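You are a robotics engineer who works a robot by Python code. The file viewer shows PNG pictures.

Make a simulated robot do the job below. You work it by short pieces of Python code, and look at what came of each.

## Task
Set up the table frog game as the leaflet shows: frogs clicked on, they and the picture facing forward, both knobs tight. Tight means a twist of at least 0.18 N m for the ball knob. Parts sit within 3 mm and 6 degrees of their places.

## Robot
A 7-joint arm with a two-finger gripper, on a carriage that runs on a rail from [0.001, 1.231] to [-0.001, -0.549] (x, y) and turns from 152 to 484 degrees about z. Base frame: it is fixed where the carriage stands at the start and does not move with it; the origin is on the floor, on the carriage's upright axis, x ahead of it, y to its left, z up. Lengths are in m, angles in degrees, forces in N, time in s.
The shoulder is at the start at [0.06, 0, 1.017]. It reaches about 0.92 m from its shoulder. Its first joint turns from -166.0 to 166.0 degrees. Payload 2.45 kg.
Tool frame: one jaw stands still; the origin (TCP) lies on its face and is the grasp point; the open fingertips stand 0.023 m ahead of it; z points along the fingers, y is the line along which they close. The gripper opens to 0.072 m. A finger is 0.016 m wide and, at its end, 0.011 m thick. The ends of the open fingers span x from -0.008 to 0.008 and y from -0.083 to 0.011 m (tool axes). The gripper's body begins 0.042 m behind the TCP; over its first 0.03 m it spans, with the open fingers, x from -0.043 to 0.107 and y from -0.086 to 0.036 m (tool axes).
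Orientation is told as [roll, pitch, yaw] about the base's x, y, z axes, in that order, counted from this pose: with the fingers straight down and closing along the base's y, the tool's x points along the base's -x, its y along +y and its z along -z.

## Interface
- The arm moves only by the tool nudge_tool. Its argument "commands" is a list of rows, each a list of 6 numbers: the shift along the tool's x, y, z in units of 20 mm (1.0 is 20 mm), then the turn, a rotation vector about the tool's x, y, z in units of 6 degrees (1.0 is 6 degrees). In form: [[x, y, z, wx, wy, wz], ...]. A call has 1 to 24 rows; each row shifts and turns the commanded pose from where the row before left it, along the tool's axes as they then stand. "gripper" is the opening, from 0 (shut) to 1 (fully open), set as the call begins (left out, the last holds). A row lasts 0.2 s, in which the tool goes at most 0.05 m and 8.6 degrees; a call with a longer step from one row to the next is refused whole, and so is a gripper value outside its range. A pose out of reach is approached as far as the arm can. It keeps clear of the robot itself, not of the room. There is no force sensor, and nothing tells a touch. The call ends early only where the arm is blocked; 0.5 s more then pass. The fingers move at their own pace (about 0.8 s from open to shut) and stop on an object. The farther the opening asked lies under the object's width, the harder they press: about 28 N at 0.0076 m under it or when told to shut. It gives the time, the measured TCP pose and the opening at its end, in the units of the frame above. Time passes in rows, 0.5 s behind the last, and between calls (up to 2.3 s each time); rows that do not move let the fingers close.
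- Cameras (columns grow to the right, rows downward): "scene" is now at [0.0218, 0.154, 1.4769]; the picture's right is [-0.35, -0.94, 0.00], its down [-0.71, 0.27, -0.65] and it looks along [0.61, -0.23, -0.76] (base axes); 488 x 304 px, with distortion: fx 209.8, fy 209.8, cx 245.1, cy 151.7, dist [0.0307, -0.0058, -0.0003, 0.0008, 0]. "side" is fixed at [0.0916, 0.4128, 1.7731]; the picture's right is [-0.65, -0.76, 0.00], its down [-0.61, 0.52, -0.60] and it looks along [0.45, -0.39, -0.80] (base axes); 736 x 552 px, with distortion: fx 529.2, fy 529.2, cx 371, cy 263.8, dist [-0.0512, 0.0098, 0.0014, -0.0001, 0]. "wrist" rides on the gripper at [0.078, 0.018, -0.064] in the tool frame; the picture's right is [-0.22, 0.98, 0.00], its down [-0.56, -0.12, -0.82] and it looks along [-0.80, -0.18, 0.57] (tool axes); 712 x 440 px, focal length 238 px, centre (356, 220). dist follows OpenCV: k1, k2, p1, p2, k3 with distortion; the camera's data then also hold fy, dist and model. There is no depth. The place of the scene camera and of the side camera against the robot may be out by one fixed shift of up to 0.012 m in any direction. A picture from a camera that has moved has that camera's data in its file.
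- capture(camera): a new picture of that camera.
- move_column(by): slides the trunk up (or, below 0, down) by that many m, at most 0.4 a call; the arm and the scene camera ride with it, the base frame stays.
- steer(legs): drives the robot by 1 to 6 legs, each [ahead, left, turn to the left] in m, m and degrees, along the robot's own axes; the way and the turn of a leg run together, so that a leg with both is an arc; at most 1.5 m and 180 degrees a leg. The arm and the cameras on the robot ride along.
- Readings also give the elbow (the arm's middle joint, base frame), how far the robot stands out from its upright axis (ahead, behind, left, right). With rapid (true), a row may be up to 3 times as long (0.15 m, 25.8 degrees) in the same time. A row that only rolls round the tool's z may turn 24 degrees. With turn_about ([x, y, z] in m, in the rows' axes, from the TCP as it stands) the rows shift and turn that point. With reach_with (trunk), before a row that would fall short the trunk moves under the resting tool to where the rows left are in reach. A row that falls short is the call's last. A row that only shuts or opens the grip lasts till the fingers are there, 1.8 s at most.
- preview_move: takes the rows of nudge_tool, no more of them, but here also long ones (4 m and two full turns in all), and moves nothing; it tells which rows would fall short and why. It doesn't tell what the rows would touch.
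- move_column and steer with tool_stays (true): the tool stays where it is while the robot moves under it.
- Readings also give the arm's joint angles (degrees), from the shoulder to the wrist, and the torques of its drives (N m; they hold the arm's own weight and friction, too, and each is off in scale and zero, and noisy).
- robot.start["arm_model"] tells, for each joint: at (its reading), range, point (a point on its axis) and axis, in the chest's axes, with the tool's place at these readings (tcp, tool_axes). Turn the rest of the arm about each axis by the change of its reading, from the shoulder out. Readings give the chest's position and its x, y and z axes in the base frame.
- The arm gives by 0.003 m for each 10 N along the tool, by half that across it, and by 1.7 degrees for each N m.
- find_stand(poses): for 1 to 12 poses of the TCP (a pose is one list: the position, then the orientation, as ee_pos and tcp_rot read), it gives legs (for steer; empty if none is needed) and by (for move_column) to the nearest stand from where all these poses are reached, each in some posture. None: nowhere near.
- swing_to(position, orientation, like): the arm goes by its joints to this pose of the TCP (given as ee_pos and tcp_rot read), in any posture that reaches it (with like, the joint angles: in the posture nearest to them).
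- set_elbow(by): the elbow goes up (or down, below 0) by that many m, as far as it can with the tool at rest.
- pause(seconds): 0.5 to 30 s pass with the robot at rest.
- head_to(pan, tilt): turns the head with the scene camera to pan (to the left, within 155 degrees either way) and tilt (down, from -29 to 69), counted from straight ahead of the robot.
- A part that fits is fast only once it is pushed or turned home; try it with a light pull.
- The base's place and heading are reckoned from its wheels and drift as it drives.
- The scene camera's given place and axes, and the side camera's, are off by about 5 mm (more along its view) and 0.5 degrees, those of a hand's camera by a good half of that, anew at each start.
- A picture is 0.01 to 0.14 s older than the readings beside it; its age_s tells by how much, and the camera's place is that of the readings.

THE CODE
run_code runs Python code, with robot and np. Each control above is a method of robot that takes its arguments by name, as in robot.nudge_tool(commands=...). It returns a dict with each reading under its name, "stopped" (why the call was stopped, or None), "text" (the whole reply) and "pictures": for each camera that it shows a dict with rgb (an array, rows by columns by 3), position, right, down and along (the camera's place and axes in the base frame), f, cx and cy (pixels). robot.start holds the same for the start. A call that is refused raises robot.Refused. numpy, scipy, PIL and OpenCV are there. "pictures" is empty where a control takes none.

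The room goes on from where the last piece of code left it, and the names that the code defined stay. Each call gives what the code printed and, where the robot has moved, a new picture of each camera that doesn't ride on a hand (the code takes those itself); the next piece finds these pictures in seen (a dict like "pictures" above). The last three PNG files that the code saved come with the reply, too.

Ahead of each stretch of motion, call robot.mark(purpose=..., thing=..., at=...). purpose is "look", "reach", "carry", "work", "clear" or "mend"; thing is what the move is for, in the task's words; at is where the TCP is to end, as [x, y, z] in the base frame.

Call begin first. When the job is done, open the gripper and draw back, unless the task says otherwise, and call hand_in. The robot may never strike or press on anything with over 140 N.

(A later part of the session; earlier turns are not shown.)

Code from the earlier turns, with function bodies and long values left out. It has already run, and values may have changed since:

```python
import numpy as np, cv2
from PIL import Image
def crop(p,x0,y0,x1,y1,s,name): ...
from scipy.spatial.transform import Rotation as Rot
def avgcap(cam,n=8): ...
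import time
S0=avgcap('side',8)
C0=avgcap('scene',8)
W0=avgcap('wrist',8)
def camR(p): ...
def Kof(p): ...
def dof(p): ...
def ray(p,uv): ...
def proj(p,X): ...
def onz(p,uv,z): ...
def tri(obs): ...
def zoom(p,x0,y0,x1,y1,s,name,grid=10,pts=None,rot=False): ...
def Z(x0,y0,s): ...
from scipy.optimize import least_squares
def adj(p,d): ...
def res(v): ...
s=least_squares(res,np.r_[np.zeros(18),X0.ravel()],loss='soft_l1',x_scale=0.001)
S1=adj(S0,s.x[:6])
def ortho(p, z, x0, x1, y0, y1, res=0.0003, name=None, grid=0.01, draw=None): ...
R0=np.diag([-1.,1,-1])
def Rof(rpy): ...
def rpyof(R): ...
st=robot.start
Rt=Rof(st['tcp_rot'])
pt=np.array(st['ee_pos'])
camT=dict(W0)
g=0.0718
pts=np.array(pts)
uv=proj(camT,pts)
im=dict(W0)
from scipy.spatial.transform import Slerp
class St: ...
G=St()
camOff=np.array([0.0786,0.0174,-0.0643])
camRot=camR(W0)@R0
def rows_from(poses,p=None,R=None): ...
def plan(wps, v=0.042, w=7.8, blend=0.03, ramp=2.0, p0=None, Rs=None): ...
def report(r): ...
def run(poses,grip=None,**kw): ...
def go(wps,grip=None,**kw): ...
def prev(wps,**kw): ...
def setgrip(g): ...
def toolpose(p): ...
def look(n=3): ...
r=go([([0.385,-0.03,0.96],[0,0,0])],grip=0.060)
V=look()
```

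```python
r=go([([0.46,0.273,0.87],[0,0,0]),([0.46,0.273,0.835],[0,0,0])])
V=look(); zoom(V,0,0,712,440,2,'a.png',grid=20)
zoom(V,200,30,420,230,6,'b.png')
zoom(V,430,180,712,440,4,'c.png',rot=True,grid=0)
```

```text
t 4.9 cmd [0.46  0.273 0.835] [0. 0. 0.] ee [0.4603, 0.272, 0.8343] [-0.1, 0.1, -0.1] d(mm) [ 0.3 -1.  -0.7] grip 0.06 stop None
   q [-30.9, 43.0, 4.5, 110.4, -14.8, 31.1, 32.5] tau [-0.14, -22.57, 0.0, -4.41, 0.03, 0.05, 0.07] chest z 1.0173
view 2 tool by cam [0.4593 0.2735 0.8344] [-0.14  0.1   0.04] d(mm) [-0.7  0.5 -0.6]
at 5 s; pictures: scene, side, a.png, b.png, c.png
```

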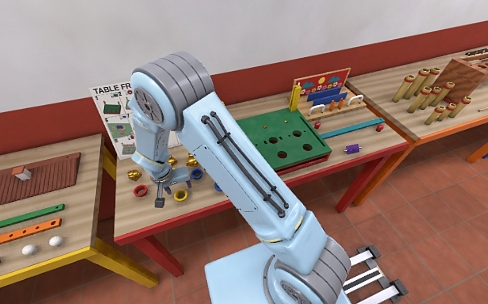

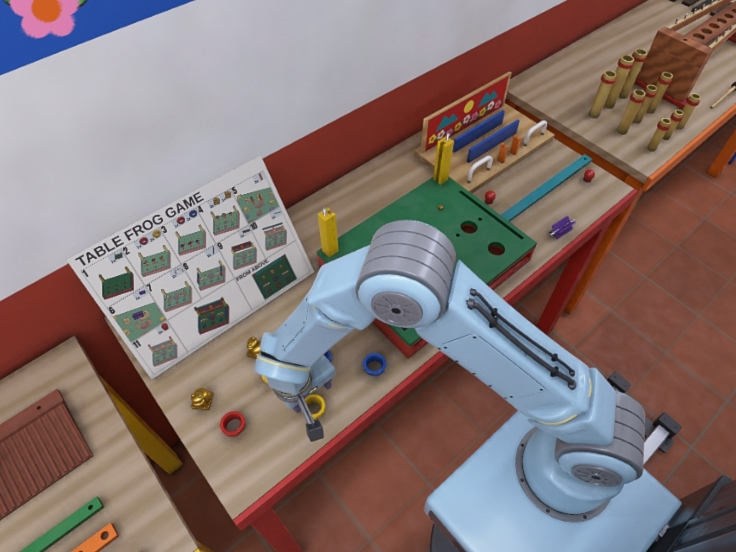

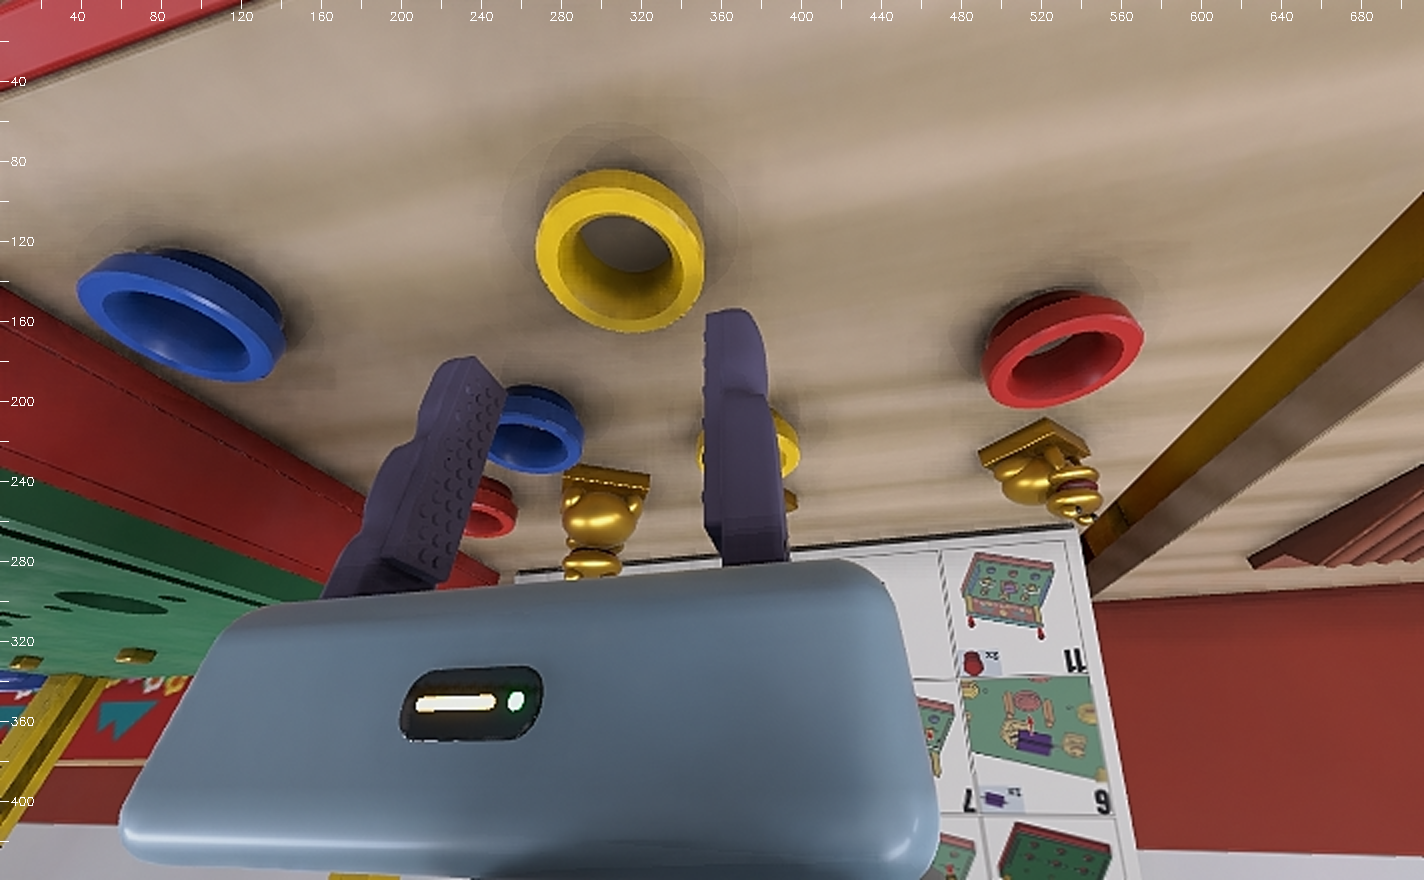

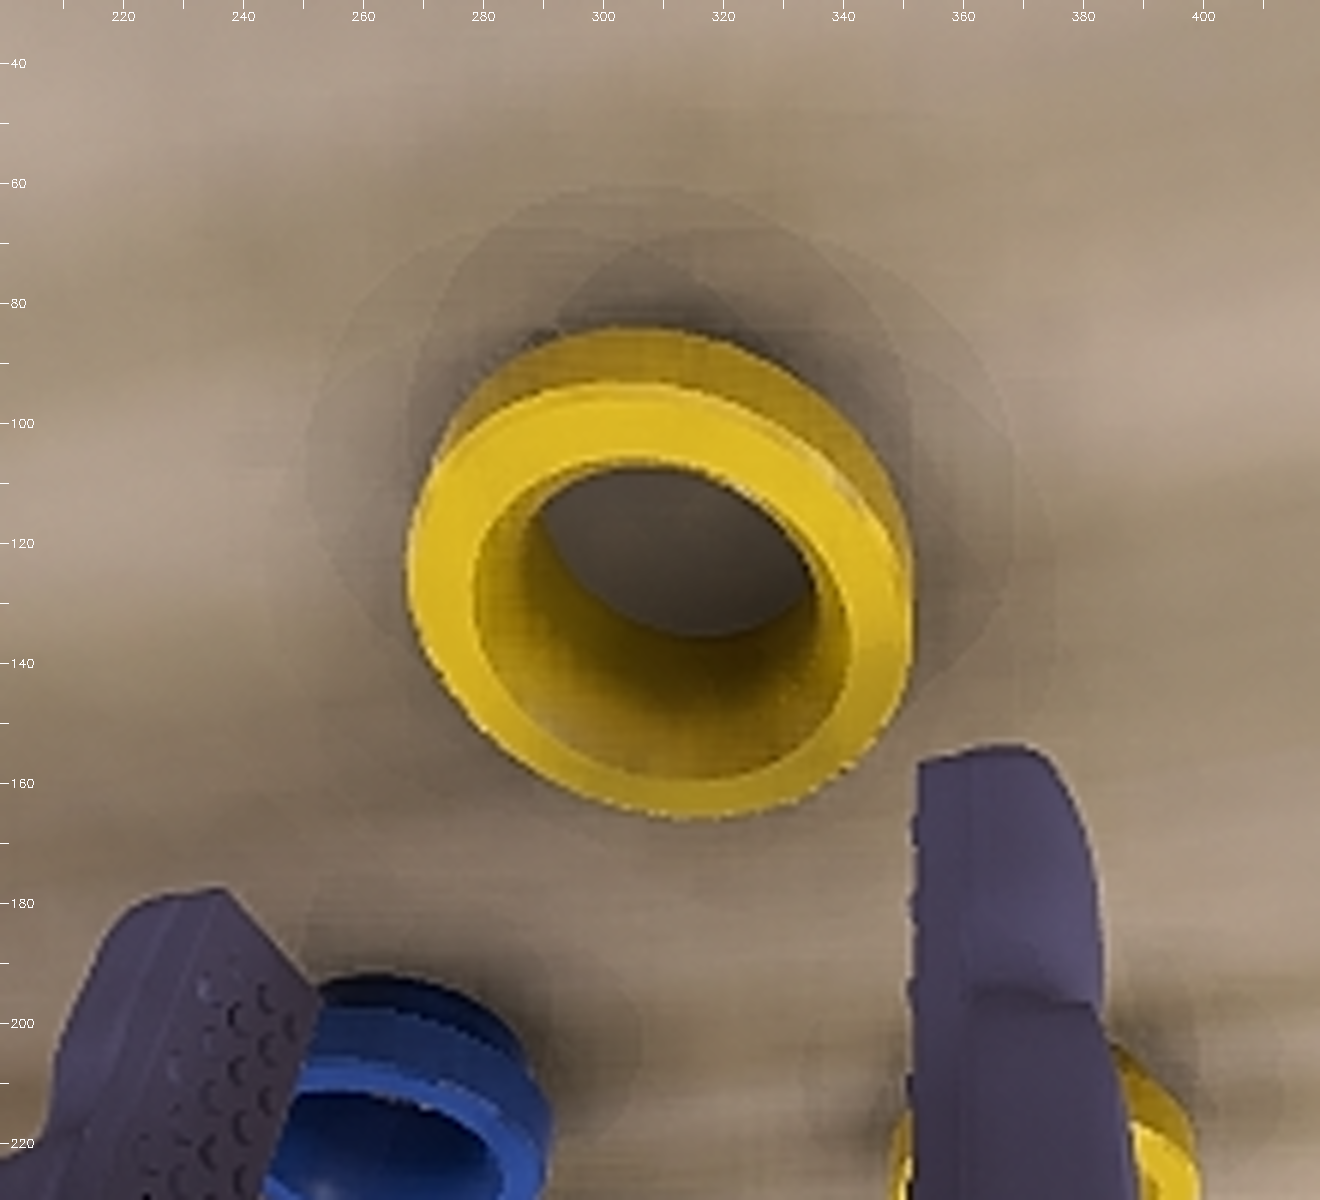

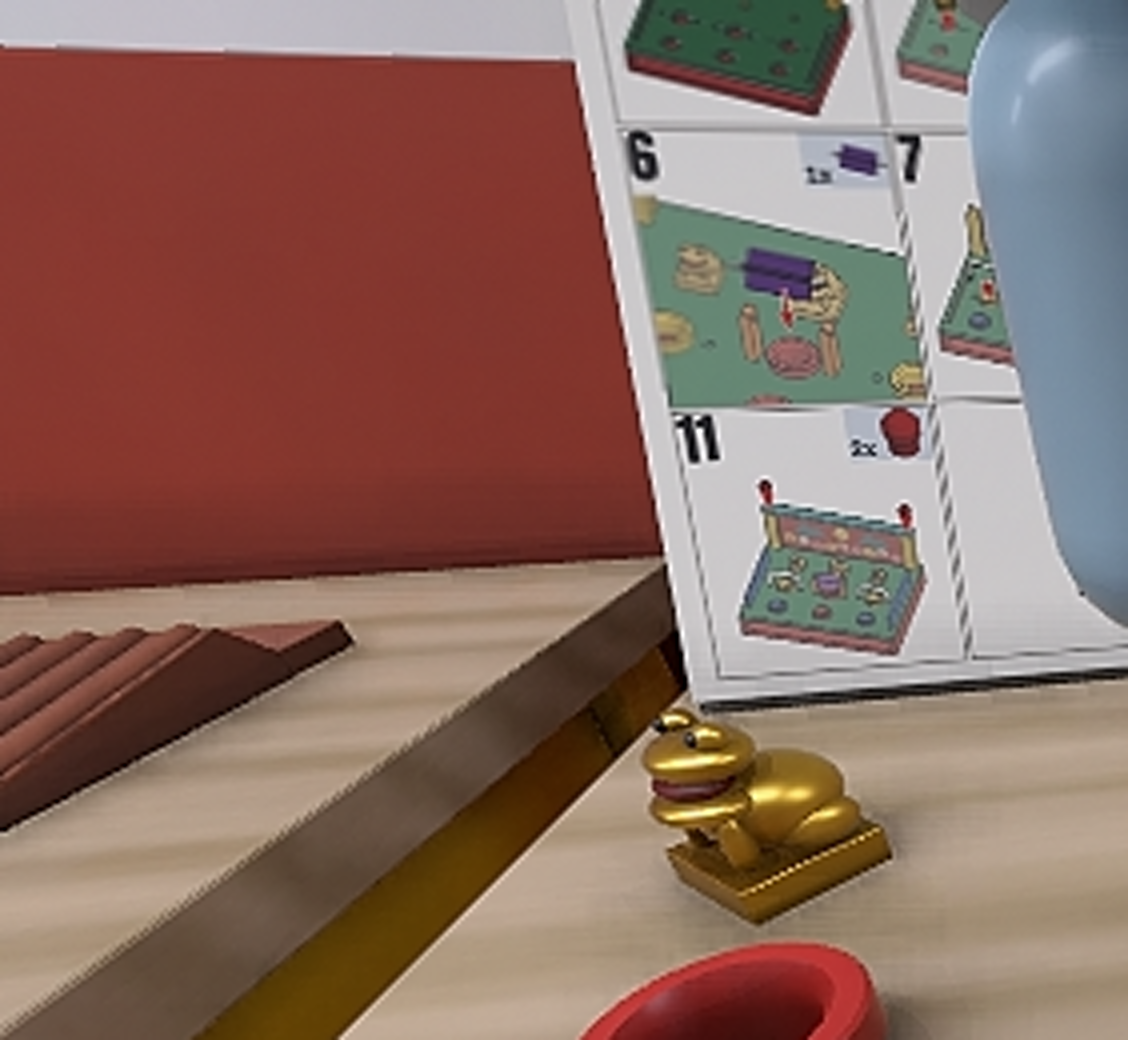

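```python
from scipy.ndimage import map_coordinates, gaussian_filter
def fproj(p,X):
    c=(np.atleast_2d(X)-np.array(p['position']))@camR(p).T
    zc=np.where(c[:,2]>1e-3,c[:,2],1e-3); a=c[:,0]/zc; b=c[:,1]/zc
    if 'dist' in p:
        k=dof(p); r2=np.minimum(a*a+b*b,4); f=1+k[0]*r2+k[1]*r2**2
        a,b=a*f+2*k[2]*a*b+k[3]*(r2+2*a*a), b*f+k[2]*(r2+2*b*b)+2*k[3]*a*b
    return np.c_[a*p['f']+p['cx'],b*p.get('fy',p['f'])+p['cy']]
def gmask(p):
    # True where the gripper hides the scene in a wrist picture
    m=np.zeros((440,712),np.uint8)
    cv2.fillPoly(m,[np.int32([[55,440],[55,400],[110,302],[160,294],[425,274],[450,292],[474,410],[474,440]])],1)
    cv2.fillPoly(m,[np.int32([[348,152],[376,149],[387,175],[398,285],[348,285]])],1)
    g=p['grip']; pts=np.array([[x,y,z] for x in(-0.009,0.009) for y,z in((-g+0.001,0.024),(-g-0.012,0.024),(-g+0.001,-0.045),(-g-0.019,-0.045),(-g-0.018,-0.01))])
    cv2.fillConvexPoly(m,cv2.convexHull(np.int32(fproj(camT,pts))),1)
    return cv2.dilate(m,np.ones((3,3)))>0
def edges(p,X,T,win=3,chan=None,sign=0,thr=6,mask=None):
    # X points, T tangents (3D); returns index, measured uv, image normal
    if '_sm' not in p: p['_sm']=gaussian_filter(p['rgb'].astype(np.float32),(0.5,0.5,0))
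    im=p['_sm']; uv=fproj(p,X); t=fproj(p,X+T*1e-4)-uv; t/=np.linalg.norm(t,axis=1)[:,None]+1e-12; n=np.c_[-t[:,1],t[:,0]]
    s=np.arange(-win-1,win+1.01,0.25); H,Wd=im.shape[:2]
    prof=0
    for o in(-0.7,0,0.7):
        Pp=uv[:,None]+n[:,None]*s[None,:,None]+t[:,None]*o
        prof=prof+np.stack([map_coordinates(im[...,c],[Pp[...,1],Pp[...,0]],order=1,mode='nearest') for c in range(3)],-1)/3
    d=prof[:,4:]-prof[:,:-4]; sc=s[2:-2]
    g=np.linalg.norm(d,axis=-1) if chan is None else (d@np.array(chan,float))
    g=np.abs(g) if sign==0 else g*sign
    i=g.argmax(1); ok=(i>1)&(i<len(sc)-2)&(g.max(1)>thr)&(uv[:,0]>4)&(uv[:,0]<Wd-5)&(uv[:,1]>4)&(uv[:,1]<H-5)
    ok&=((X-np.array(p['position']))@np.array(p['along']))>0.02
    off=np.zeros(len(X))
    for j in np.where(ok)[0]:
        lo=max(i[j]-4,0);hi=min(i[j]+5,len(sc)); w=np.maximum(g[j,lo:hi]-0.5*g[j,i[j]],0); off[j]=(w*sc[lo:hi]).sum()/w.sum()
    m=uv+n*off[:,None]
    if mask is not None:
        ui=np.clip(uv.round().astype(int),0,[Wd-1,H-1]); ok&=~mask[ui[:,1],ui[:,0]]
    return np.where(ok)[0],m[ok],n[ok]
def circ(c,r,n=24,a0=0,a1=360):
    a=np.radians(np.linspace(a0,a1,n,endpoint=False)+ (a1-a0)/n/2); 
    return np.array(c)+r*np.c_[np.cos(a),np.sin(a),0*a], np.c_[-np.sin(a),np.cos(a),0*a]
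def seg(a,b,n=8,m=0.12):
    a=np.array(a,float);b=np.array(b,float); t=np.linspace(m,1-m,n)[:,None]; d=(b-a)/np.linalg.norm(b-a)
    return a+t*(b-a),np.tile(d,(n,1))
def cat(L): return np.vstack([a for a,b in L]),np.vstack([b for a,b in L])
def rect(cx,cy,hx,hy,nx,ny,z=0,m=0.2):
    c=[[cx-hx,cy-hy,z],[cx+hx,cy-hy,z],[cx+hx,cy+hy,z],[cx-hx,cy+hy,z]]
    return [seg(c[i],c[(i+1)%4],(nx,ny)[i%2],m) for i in range(4)]
def place(XT,pose):
    R=Rot.from_euler('z',pose[3]).as_matrix(); return XT[0]@R.T+pose[:3],XT[1]@R.T
# board model: origin = middle hole of the middle row, on the top face
BN=['dy','dx','rh','hoop','rs','sy','shx','shy','wy','wx','whx','why','front','half','back']
B0=np.array([0.115,0.085,0.0195,0.038,0.0047,0.036,0.009,0.005,0.184,-0.005,0.1,0.0045,0.135,0.2,0.175])
def boardmodel(b):
    d=dict(zip(BN,b)); L=[]
    for x in(0,-d['dx']):
        for y in(-1,0,1): L.append(circ([x,y*d['dy'],0],d['rh'],24))
    for y in(-1,1):
        for s in(-1,1): L.append(circ([0,y*d['dy']+s*d['hoop'],0],d['rs'],8))
        L+=rect(0,y*d['sy'],d['shx'],d['shy'],3,2,m=0.3)
        L+=rect(d['wx'],y*d['wy'],d['whx'],d['why'],10,1,m=0.1)[0::2]
        for s in(-1,1): L.append(seg([d['wx']+s*d['whx'],y*d['wy']-s*d['why'],0],[d['wx']+s*d['whx'],y*d['wy']+s*d['why'],0],2,0.4))
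    L.append(seg([-d['front'],-d['half'],0],[-d['front'],d['half'],0],20,0.03))
    return cat(L)
def wcam(p,he,dv=None):
    t,R=p['cmd']
    if dv is not None: t=t+dv[:3]; R=Rot.from_rotvec(dv[3:]).as_matrix()@R
    C=(camRot@Rot.from_rotvec(he[3:]).as_matrix().T)@R.T
    q={k:v for k,v in p.items()}; q['position']=t+R@(camOff+he[:3]); q['right'],q['down'],q['along']=C; q['tool']=(t,R)
    return q
U,_,Vh=np.linalg.svd(camRot); camRot=U@Vh
for p in G.views+[S0,C0]: p['_sm']=gaussian_filter(p['rgb'].astype(np.float32),(0.5,0.5,0))
G.he=np.zeros(6); G.he[3:]=R0.T@s.x[9:12]; G.b=B0.copy(); G.bp=np.array([0.5517,-0.1715,0.8293,0.]); G.ds=s.x[:6].copy(); G.dc=s.x[12:18].copy()
def overlay(p,X,name,box=None,s=2):
    uv=fproj(p,X)
    if box is None: box=(0,0,p['rgb'].shape[1],p['rgb'].shape[0])
    elif box=='auto':
        lo=np.clip(uv.min(0)-15,0,None); hi=np.minimum(uv.max(0)+15,[p['rgb'].shape[1],p['rgb'].shape[0]]); box=(*lo,*hi); s=int(max(2,min(10,1400/(hi-lo).max())))
    im=np.clip((p['rgb']/255.)**0.75*255,0,255).astype(np.uint8)
    zoom(im,*box,s,name,pts=uv[(np.abs(uv)<2000).all(1)])
    return int(box[0]),int(box[1]),s
X,T=place(boardmodel(G.b),G.bp)
print(overlay(wcam(G.views[1],G.he),X,'a.png','auto'))
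def ringmodel(c,R=0.024,h=0.006,ri=0.018): return cat([circ(c,R,48),circ(c,ri,36),circ(np.array(c)-[0,0,h],R,20,100,260)])
print(overlay(wcam(G.views[2],G.he),ringmodel([0.460,0.244,0.7784])[0],'b.png','auto'))
```

```text
(55, 78, 3)
(250, 73, 10)
at 5 s; pictures: a.png, b.png
```

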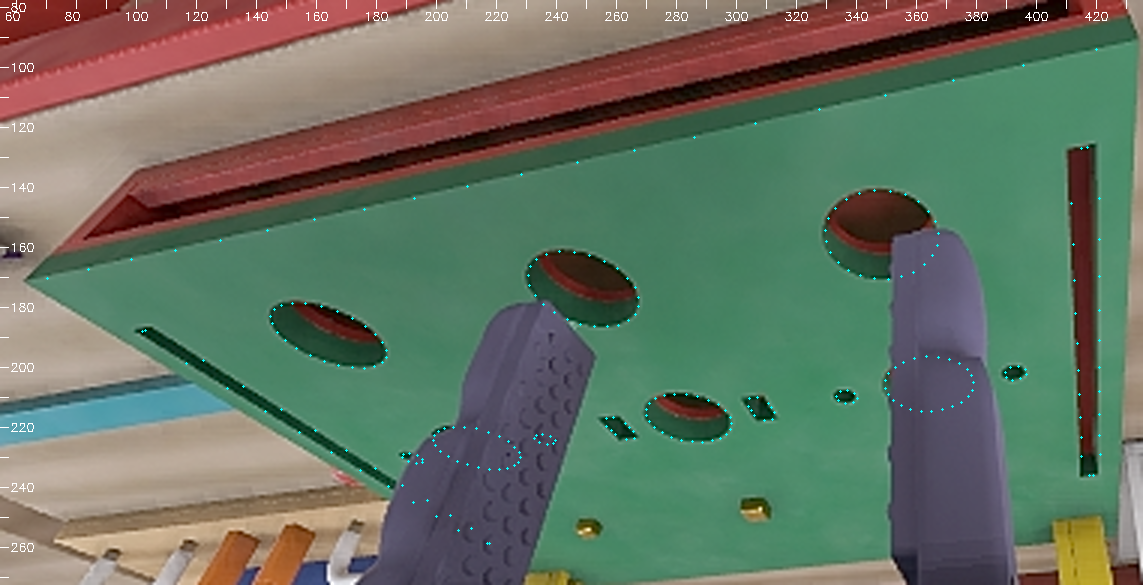

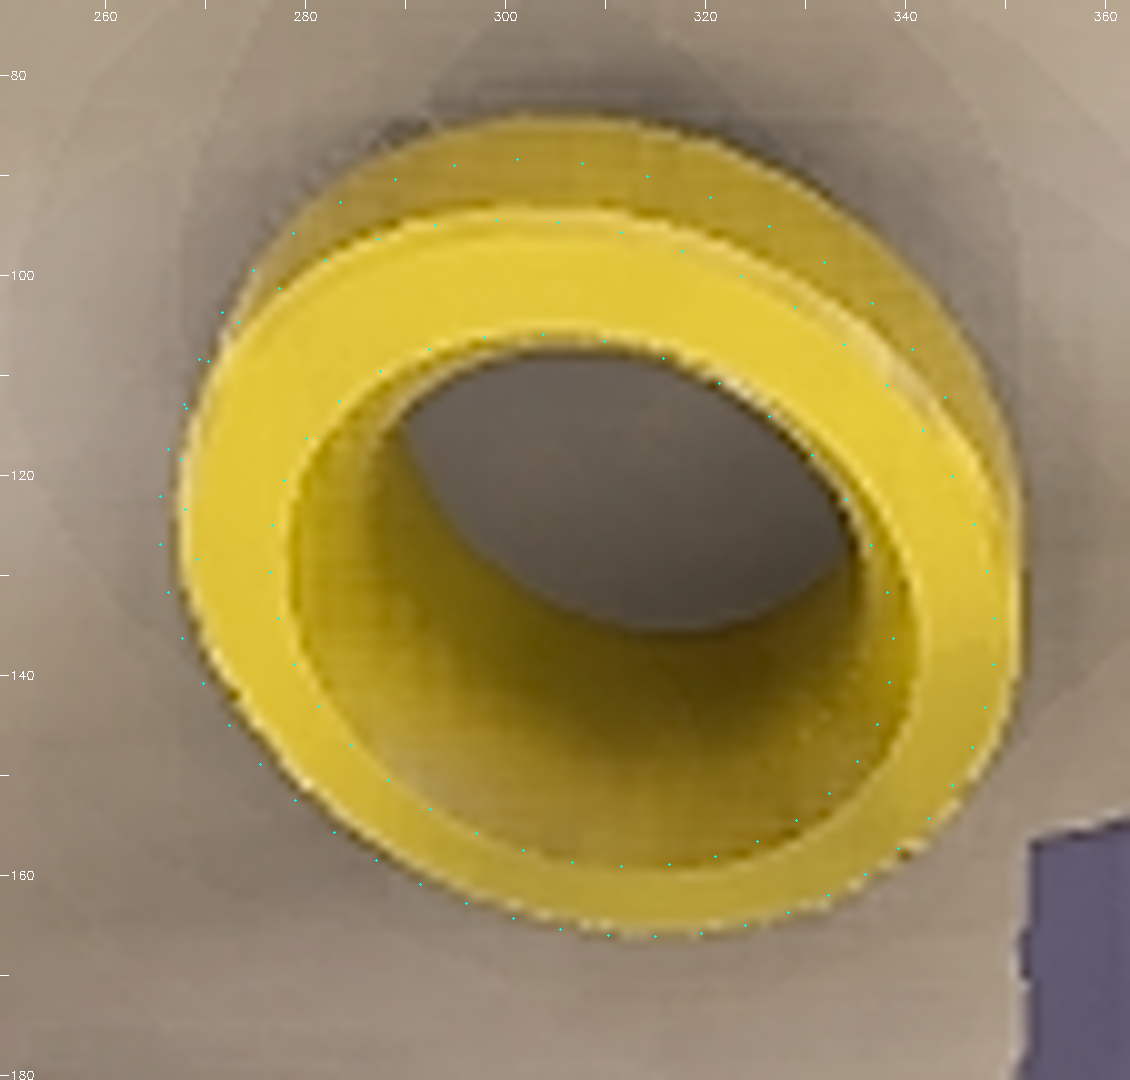

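```python
def fit(P,sig,terms,extra=None,wins=(3,2,1.5),verbose=True,spx=0.5):
    # P: dict of arrays; sig: dict name->(prior mean,sigma) for free ones; terms: (camfn,modelfn,opts)
    names=list(sig); P={k:np.atleast_1d(np.array(v,float)).copy() for k,v in P.items()}
    sz=[len(P[k]) for k in names]; ix=np.r_[0,np.cumsum(sz)]
    def unp(v):
        Q=dict(P)
        for i,k in enumerate(names): Q[k]=v[ix[i]:ix[i+1]]
        return Q
    v=np.concatenate([P[k] for k in names])
    mu=np.concatenate([np.broadcast_to(sig[k][0],P[k].shape) for k in names]); sg=np.concatenate([np.broadcast_to(sig[k][1],P[k].shape) for k in names])
    for win in wins:
        Q=unp(v); M=[]
        for cf,mf,o in terms:
            c=cf(Q); X,T=mf(Q,c); oo={k:a for k,a in o.items() if k not in('w','name')}; M.append(edges(c,X,T,win=win,**oo))
        def er(Q):
            return [((fproj(cf(Q),mf(Q,cf(Q))[0][i])-m)*n).sum(1) if len(i) else np.zeros(0) for (cf,mf,o),(i,m,n) in zip(terms,M)]
        def f(v):
            Q=unp(v); r=np.concatenate([e/spx*t[2].get('w',1) for e,t in zip(er(Q),terms)])
            r=np.sign(r)*np.sqrt(np.log1p(r*r))
            return np.r_[r,(v-mu)/sg,extra(Q) if extra else []]
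        so=least_squares(f,v,x_scale=np.minimum(sg,0.002),max_nfev=15,method='trf'); v=so.x
    Q=unp(v); sd=unp(np.sqrt(np.diag(np.linalg.inv(so.jac.T@so.jac))))
    if verbose:
        print(' | '.join('%s n%d %.2f'%(t[2].get('name',''),len(e),np.median(np.abs(e)) if len(e) else 0) for e,t in zip(er(Q),terms)))
        for k in names: print('  ',k,(Q[k]*1000).round(2),'+-',(sd[k]*1000).round(2))
    return Q
np.set_printoptions(suppress=True,linewidth=200)
def ringfit_model(c,g,cam):
    R,h,ri=g; d=np.array(cam['position'])-c; a=np.degrees(np.arctan2(d[1],d[0]))
    return cat([circ(c,R-0.0003,20,a+105,a+255),circ(c,ri,24),circ(np.array(c)-[0,0,h],R,14,a-65,a+65)])
rings={'y2':[0.460,0.2452],'y1':[0.568,0.263],'r2':[0.532,0.383],'r1':[0.595,0.098],'b1':[0.449,0.0945],'b2':[0.534,0.169]}
P={'he':G.he,'b':G.b,'bp':G.bp,'ds':G.ds,'dc':G.dc,'rz':[0.7795],'rg':[0.024,0.009,0.018],**rings}
sig={'he':(0,[.002]*3+[.005]*3),'b':(B0,0.002),'bp':(G.bp,0.02),'ds':(0,[.009]*3+[.009]*3),'rz':(0.78,0.01),'rg':([0.024,0.009,0.018],0.003)}
for k in rings: sig[k]=(rings[k],0.01)
terms=[]
bm=lambda Q,c: place(boardmodel(Q['b']),Q['bp'])
rm=lambda k:(lambda Q,c: ringfit_model(np.r_[Q[k],Q['rz']],Q['rg'],c))
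vc=lambda i:(lambda Q: wcam(G.views[i],Q['he'],Q['v%d'%i]))
VS=[.0004]*3+[.002]*3
for i,rs in [(0,['b1','b2','r1']),(1,['b1','b2','r1','y1','y2']),(2,['b1','y2','r2','b2'])]:
    P['v%d'%i]=np.zeros(6); sig['v%d'%i]=(0,VS); m=gmask(G.views[i])
    if i<2: terms.append((vc(i),bm,dict(chan=[0,1,0],mask=m,name='board%d'%i)))
    for k in rs: terms.append((vc(i),rm(k),dict(mask=m,name=k+str(i))))
sc=lambda Q: adj(S0,Q['ds'])
terms.append((sc,bm,dict(chan=[0,1,0],name='side')))
for k in rings: terms.append((sc,rm(k),dict(name=k+'s',w=0.5)))
t0=time.time(); Q=fit(P,sig,terms); print(time.time()-t0)
c=vc(2)(Q); print(overlay(c,rm('y2')(Q,c)[0],'a.png','auto')); print(overlay(c,rm('b1')(Q,c)[0],'b.png','auto'))
```

```text
board0 n201 0.07 | b10 n44 0.10 | b20 n47 0.13 | r10 n42 0.19 | board1 n169 0.10 | b11 n53 0.14 | b21 n52 0.08 | r11 n42 0.13 | y11 n51 0.10 | y21 n53 0.09 | b12 n57 0.12 | y22 n57 0.23 | r22 n58 0.21 | b22 n40 0.14 | side n263 0.09 | y2s n58 0.15 | y1s n54 0.16 | r2s n52 0.16 | r1s n48 0.20 | b1s n51 0.14 | b2s n50 0.17
   he [-0.26 -0.08  0.07  0.45 -4.51  1.18] +- [1.76 1.76 1.91 1.22 1.48 1.6 ]
   b [115.05  85.12  19.65  38.03   4.58  35.97   9.26   5.24 184.14  -4.96 100.64   4.4  135.23 200.   175.  ] +- [0.17 0.19 0.06 0.19 0.14 0.18 0.26 0.17 0.24 0.32 0.34 0.1  0.24 2.   2.  ]
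   bp [ 552.23 -171.82  829.05   -0.91] +- [1.85 1.8  1.95 1.41]
   ds [-9.27 -2.1   1.49  4.7  -0.99  0.22] +- [3.46 2.74 2.87 2.05 2.89 1.61]
   rz [779.77] +- [1.95]
   rg [23.49 10.59 17.78] +- [0.06 0.12 0.04]
   y2 [459.26 245.31] +- [1.79 1.78]
   y1 [569.69 264.91] +- [1.83 1.82]
   r2 [532.49 385.14] +- [1.83 1.84]
   r1 [597.31  98.04] +- [1.85 1.8 ]
   b1 [449.82  93.98] +- [1.79 1.78]
   b2 [535.25 170.15] +- [1.81 1.79]
   v0 [-0.01 -0.18 -0.01  0.4  -0.71 -0.39] +- [0.36 0.37 0.34 1.26 1.39 1.26]
   v1 [ 0.05  0.57  0.48 -0.02 -0.71  0.47] +- [0.28 0.31 0.28 1.22 1.36 1.21]
   v2 [-0.04 -0.39 -0.47 -0.44  0.71 -0.27] +- [0.37 0.37 0.32 1.34 1.51 1.35]
47.29016375541687
(255, 69, 10)
(23, 111, 10)
at 5 s; pictures: a.png, b.png
```

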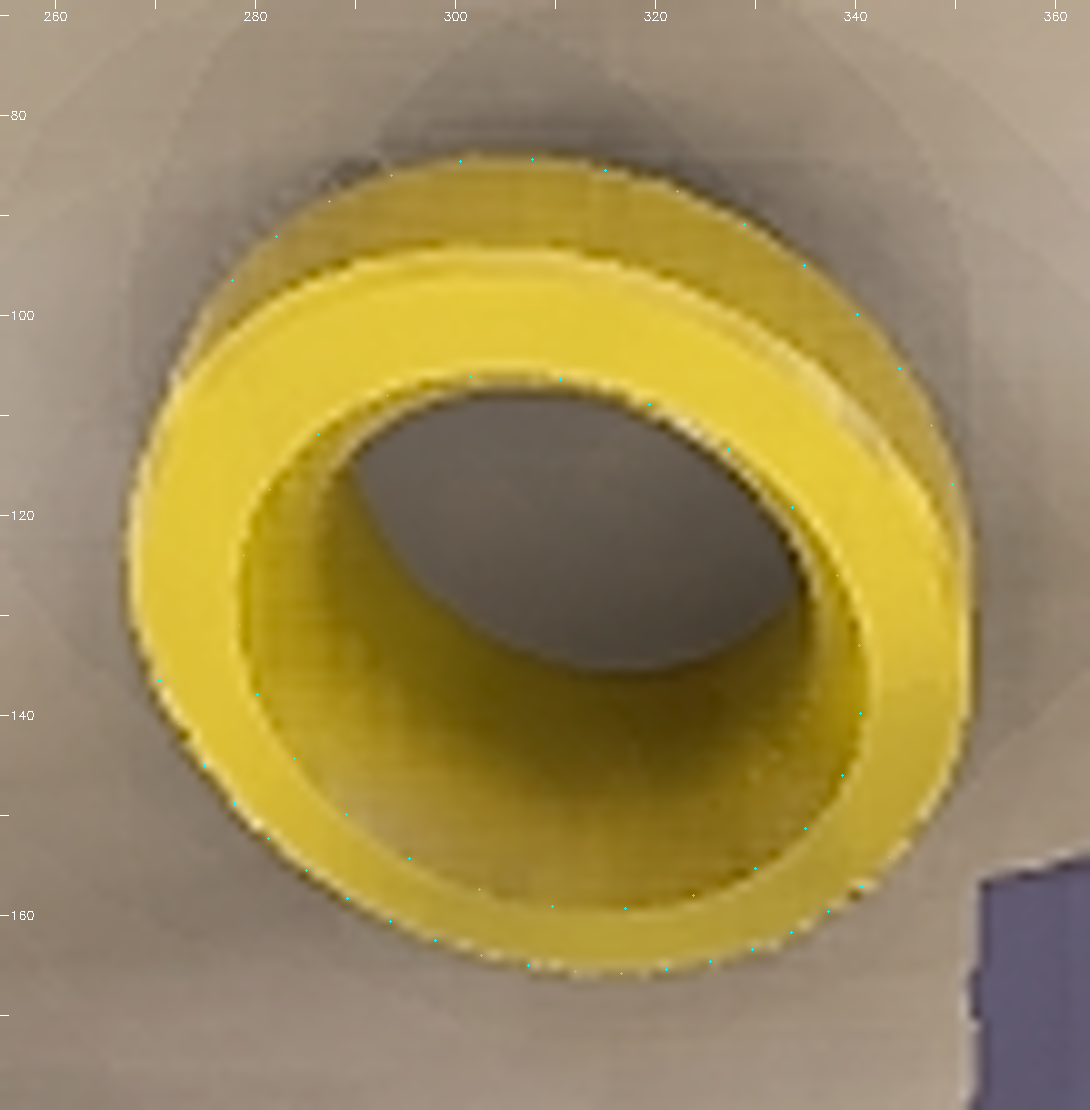

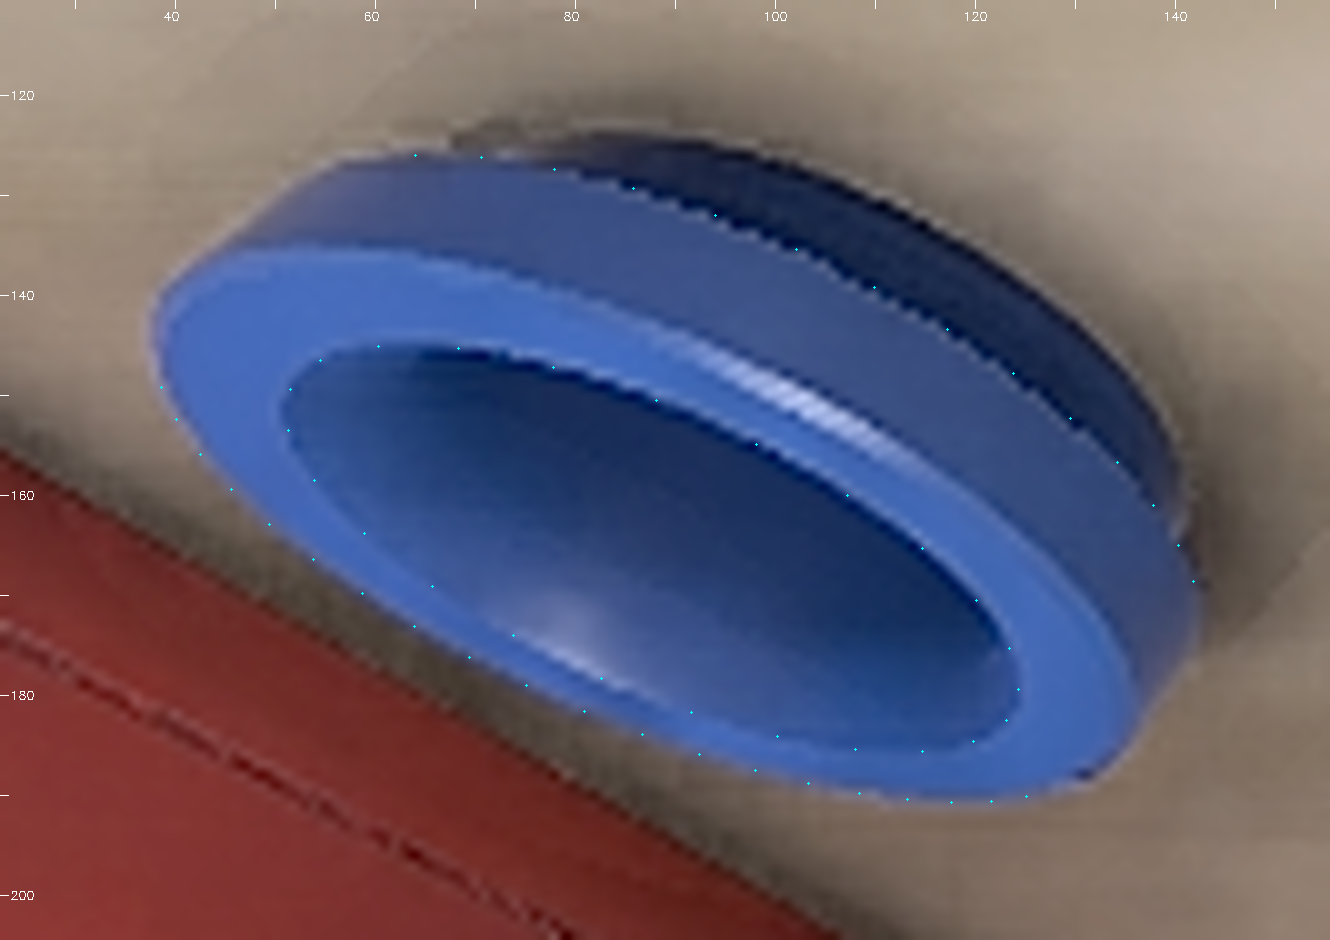

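```python
G.Q=Q; G.he=Q['he'].copy(); G.b=Q['b']; G.bp=Q['bp']
def tcam(p,he):
    q=dict(p); q['cmd']=(np.zeros(3),np.eye(3)); return wcam(q,he)
def fing(Q,g):
    zt,hw,z1=Q['fg']; 
    return cat([seg([hw,0,zt],[hw,0.006,zt],5),seg([hw,-g,zt],[-hw,-g,zt],8),seg([-hw,-g,zt],[-hw,-g,z1],12,0.05),seg([hw,-g,zt],[hw,-g-0.004,zt],3),seg([hw,0,zt],[hw,0,z1],12,0.04),seg([hw,0,z1],[-hw,0,z1],4,0.2)])
P={'he':G.he,'fg':[0.021,0.008,-0.032]}
sig={'he':(G.he,[.002]*3+[.0012]*3),'fg':([0.0225,0.008,-0.032],[0.002,0.001,0.005])}
terms=[((lambda i:lambda Q:tcam(G.views[i],Q['he']))(i),(lambda i:lambda Q,c:fing(Q,G.views[i]['grip']))(i),dict(name='f%d'%i)) for i in range(3)]
Qf=fit(P,sig,terms,wins=(4,2,1.5))
print(overlay(tcam(G.views[2],Qf['he']),fing(Qf,0.06)[0],'a.png','auto'))
print(overlay(tcam(G.views[0],Qf['he']),fing(Qf,0.0718)[0],'b.png','auto'))
```

```text
f0 n43 0.08 | f1 n42 0.10 | f2 n44 0.13
   he [ 0.15  0.36 -0.01 -0.01 -4.37  1.51] +- [0.17 0.1  1.36 1.   1.14 1.06]
   fg [ 22.33   7.46 -30.5 ] +- [1.36 0.07 1.37]
(210, 139, 8)
(187, 139, 7)
at 5 s; pictures: a.png, b.png
```

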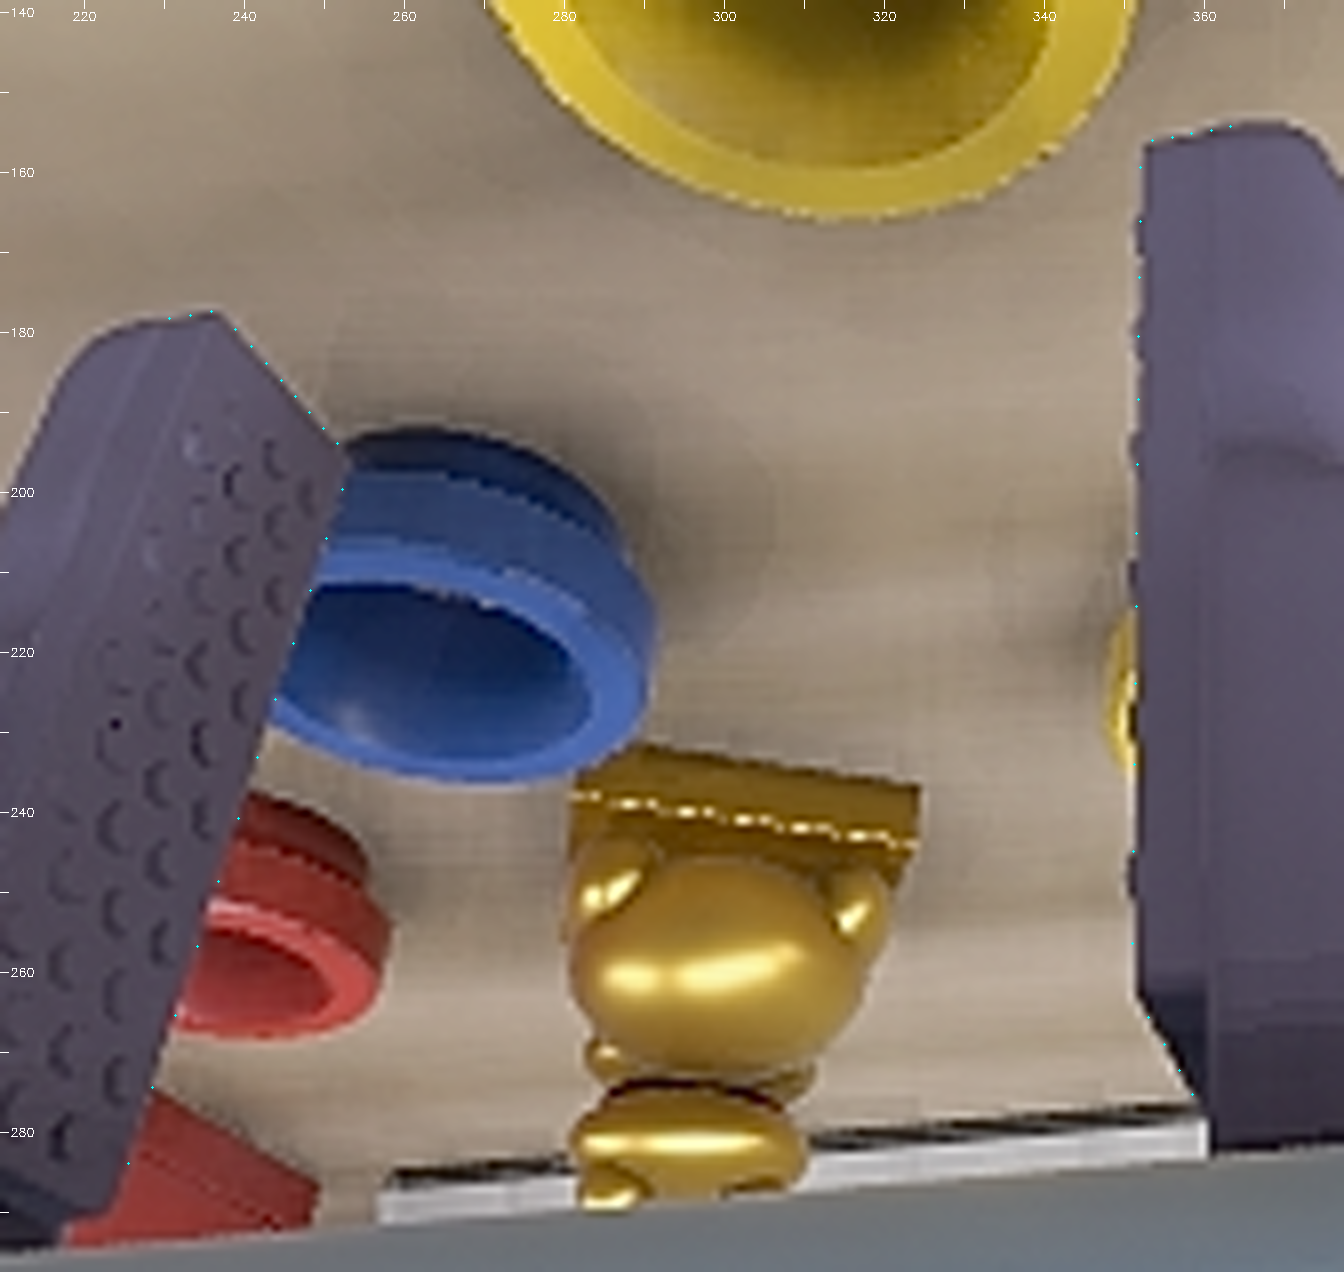

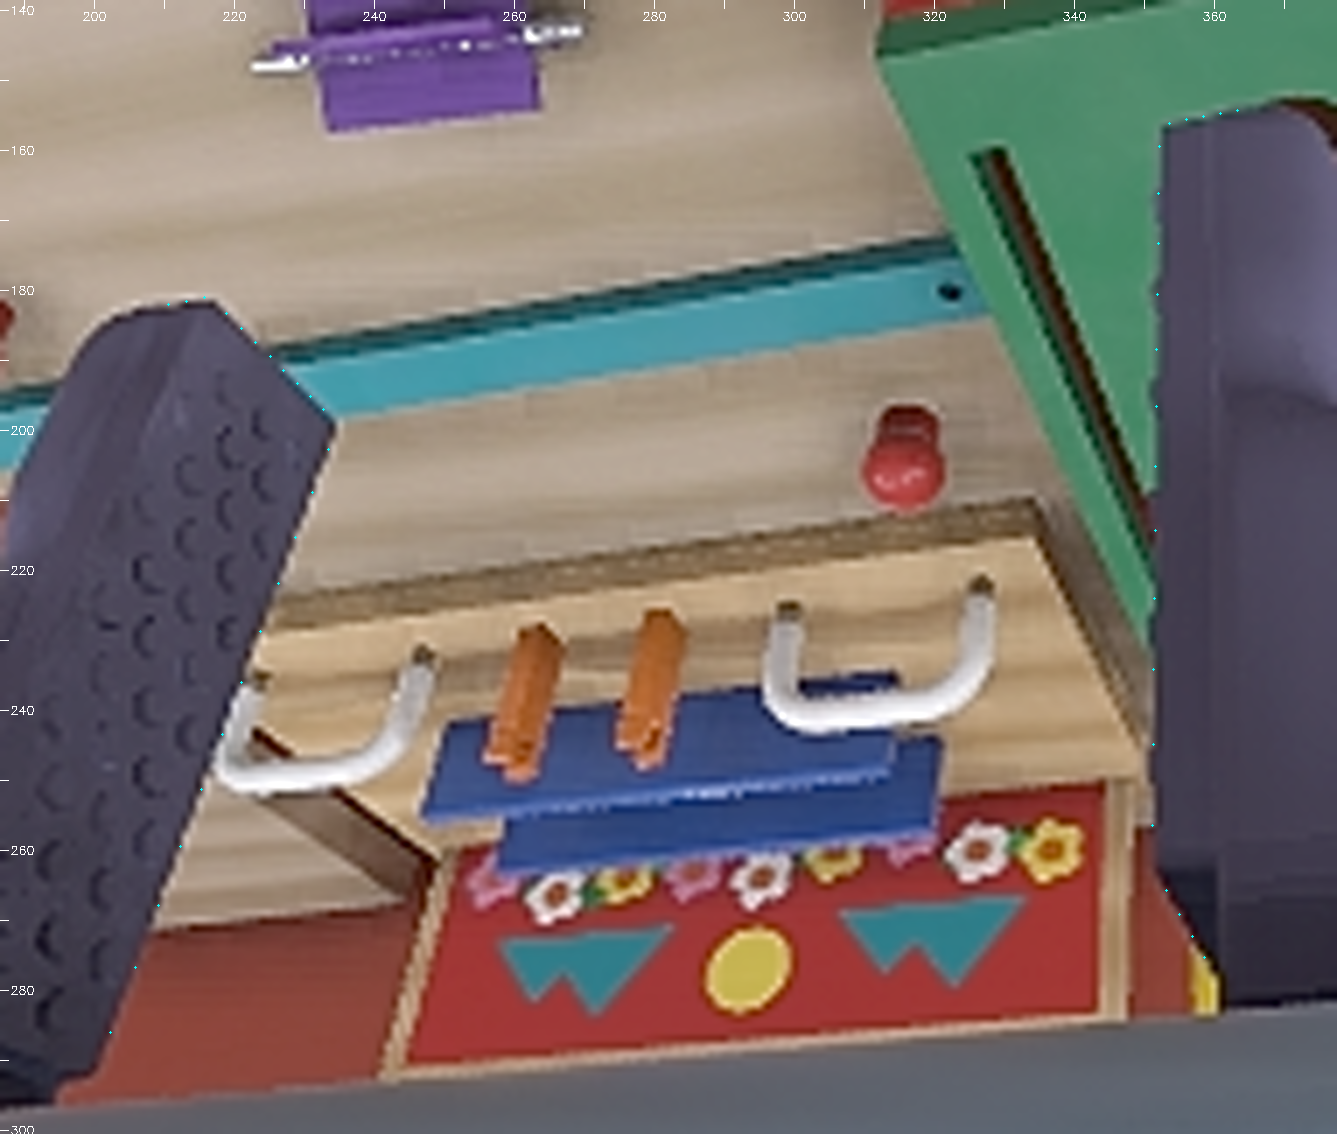

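```python
G.he=np.array([0.15,0.36,0,0.3,-4.45,1.3])*1e-3
sh=np.array([-0.0004,0.00044])
RG={k:G.Q[k]+sh for k in rings}; G.bp=G.Q['bp'].copy(); G.bp[:2]+=sh; RZ=0.7797; TIP=0.0223; G.rg=G.Q['rg']
c=RG['y2']
robot.mark(purpose='reach',thing='yellow ring',at=[c[0],c[1]+0.0247,0.794])
go([([c[0],c[1]+0.0247,0.794],[0,0,0])],v=0.02,ramp=1)
setgrip(0.0)
V=look(); zoom(V,200,80,420,260,6,'a.png')
```

```text
t 6.0 cmd [0.4589 0.2704 0.794 ] [0. 0. 0.] ee [0.4588, 0.2712, 0.7938] [-0.1, 0.1, -0.1] d(mm) [-0.1  0.8 -0.2] grip 0.06 stop None
   q [-31.3, 47.7, 3.7, 110.5, -13.8, 25.5, 34.2] tau [-1.06, -22.24, -0.53, -4.45, -0.03, 0.0, 0.14] chest z 1.0173
t 7.1 cmd [0.4589 0.2704 0.794 ] [0. 0. 0.] ee [0.4588, 0.2713, 0.7935] [-0.1, 0.1, -0.1] d(mm) [-0.1  0.9 -0.5] grip 0.0464 stop None
   q [-31.3, 47.8, 3.7, 110.4, -13.8, 25.4, 34.2] tau [-0.47, -23.0, -0.06, -4.25, -0.03, 0.08, 0.11] chest z 1.0173
view 3 tool by cam [0.4594 0.2706 0.7948] [-0.11 -0.05  0.11] d(mm) [0.5 0.2 0.8]
at 7 s; pictures: scene, side, a.png
```

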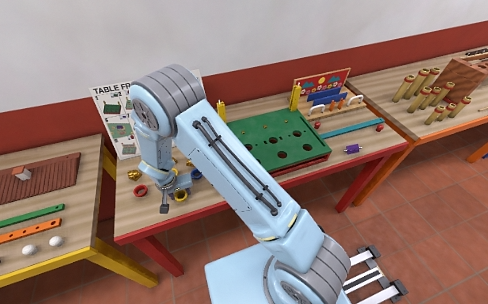

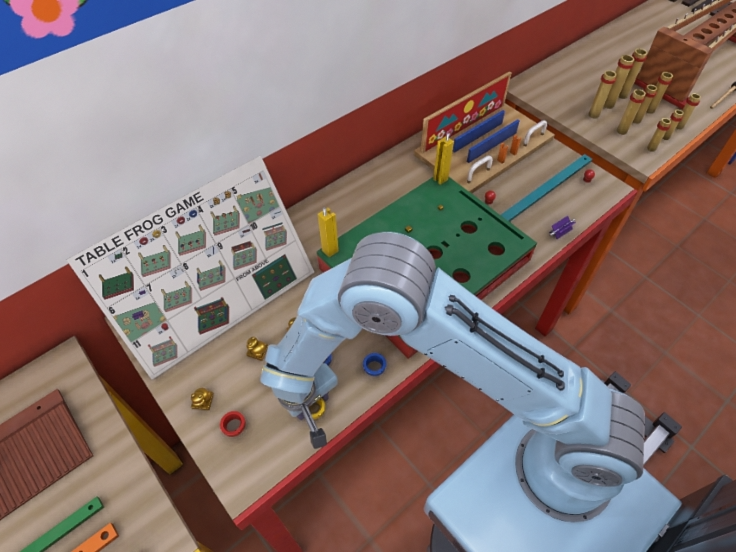

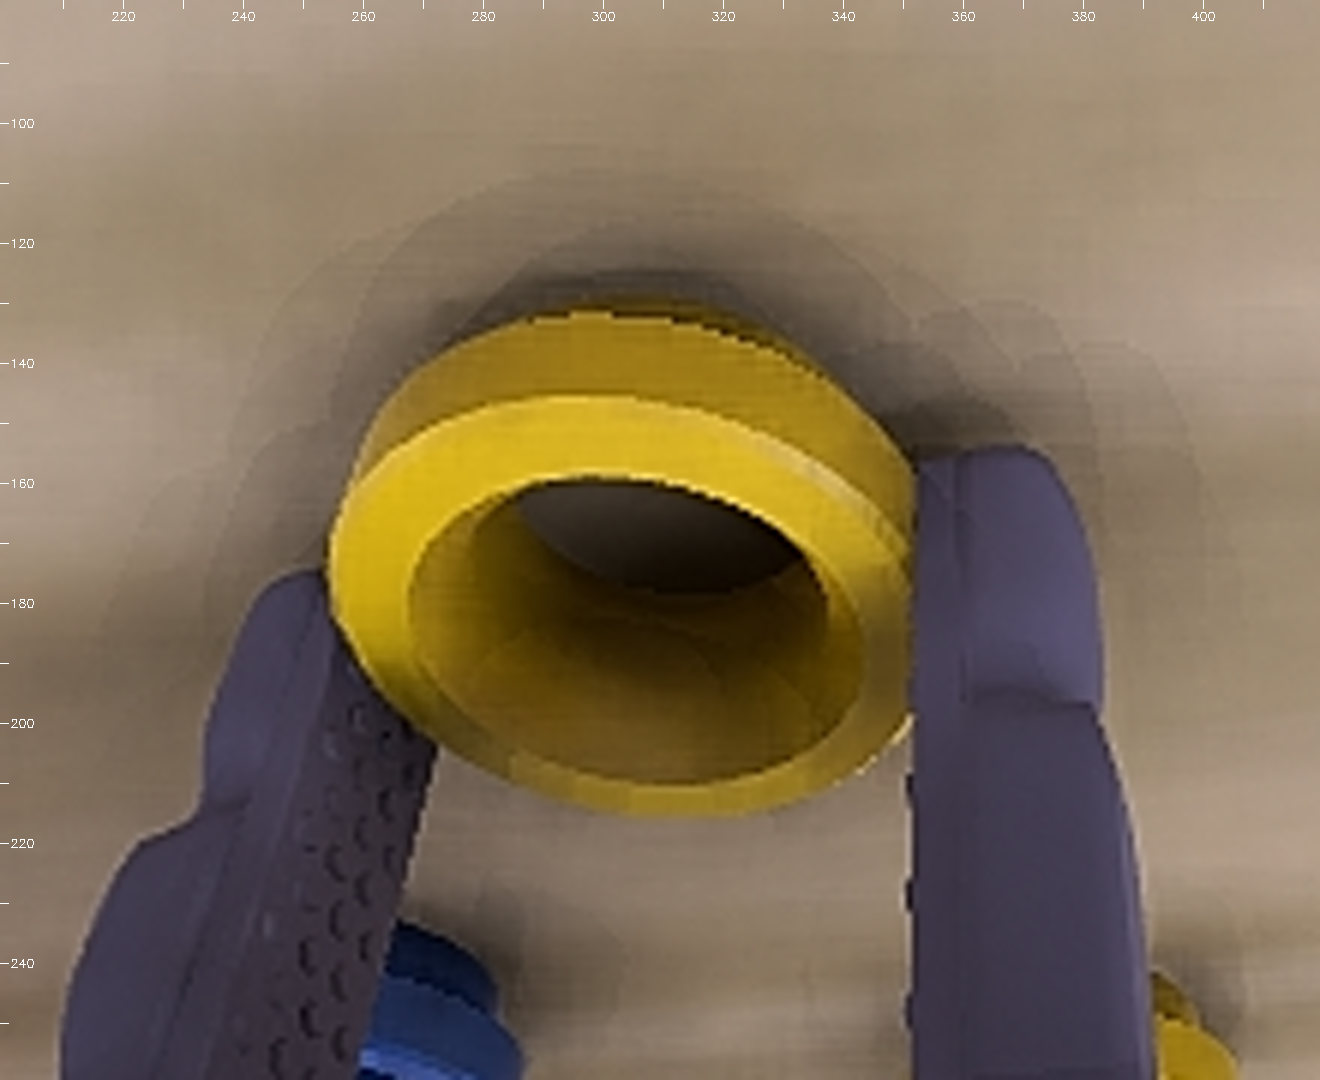

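```python
def hole(ix,iy):
    return place((np.array([[-G.b[1]*ix,G.b[0]*iy,0.]]),np.zeros((1,3))),G.bp)[0][0]
h=hole(0,1); print(h)
tg=h+[0,0.0233,0]
robot.mark(purpose='carry',thing='yellow ring',at=[tg[0],tg[1],0.8535])
go([([G.p[0],G.p[1],0.90],None),([tg[0],tg[1],0.905],None),([tg[0],tg[1],0.878],None)],blend=0.05)
V=look(); zoom(V,0,0,712,440,2,'a.png',grid=20); zoom(V,200,80,420,260,6,'b.png')
def inhand_ring(V,c0=(0,-0.0233,0.0143)):
    def m(Q,c):
        R,h,ri=G.rg; X,T=cat([circ([0,0,0],R-0.0003,16,135,225),circ([0,0,0],ri,30),circ([0,0,h],R,14,-40,60)])
        Rr=Rot.from_rotvec([Q['t'][0],Q['t'][1],0]).as_matrix(); return X@Rr.T+Q['c'],T@Rr.T
    return fit({'c':c0,'t':[0,0]},{'c':(c0,0.003),'t':(0,0.03)},[(lambda Q:tcam(V,G.he),m,{})],wins=(4,2,1.5))
def locate(V,model=None,wins=(3,2,1.5),mask=None):
    # pose error of the tool against the board, from one wrist picture
    m=gmask(V) if mask is None else gmask(V)|mask; XT=place(boardmodel(G.b),G.bp)
    return fit({'v':np.zeros(6)},{'v':(0,[.002]*3+[.003]*3)},[(lambda Q:wcam(V,G.he,Q['v']),lambda Q,c:XT,dict(chan=[0,1,0],mask=m))],wins=wins)['v']
ih=inhand_ring(V)
ringmask=np.zeros((440,712),np.uint8); cv2.circle(ringmask,(303,172),55,1,-1); ringmask=ringmask>0
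dv=locate(V,mask=ringmask)
```

```text
[ 0.55193459 -0.05632934  0.82905094]
t 10.2 cmd [ 0.5519 -0.033   0.878 ] [0. 0. 0.] ee [0.5527, -0.0339, 0.8778] [-0.1, 0.1, -0.1] d(mm) [ 0.8 -0.9 -0.2] grip 0.0464 stop None
   q [9.3, 38.9, 7.4, 107.8, -18.4, 39.2, -6.6] tau [-0.76, -21.67, 0.07, -5.82, -0.02, -0.11, 0.1] chest z 1.017
view 4 tool by cam [ 0.5528 -0.0338  0.8777] [-0.03  0.07  0.08] d(mm) [ 0.9 -0.8 -0.3]
 n56 0.15
   c [  1.25 -23.91  13.11] +- [0.21 0.15 0.25]
   t [-0.62 11.36] +- [6.41 5.54]
 n117 0.18
   v [ 1.45 -1.4   1.2   1.2   1.95 -0.81] +- [0.15 0.08 0.13 0.66 1.78 0.75]
at 10 s; pictures: scene, side, a.png, b.png
```

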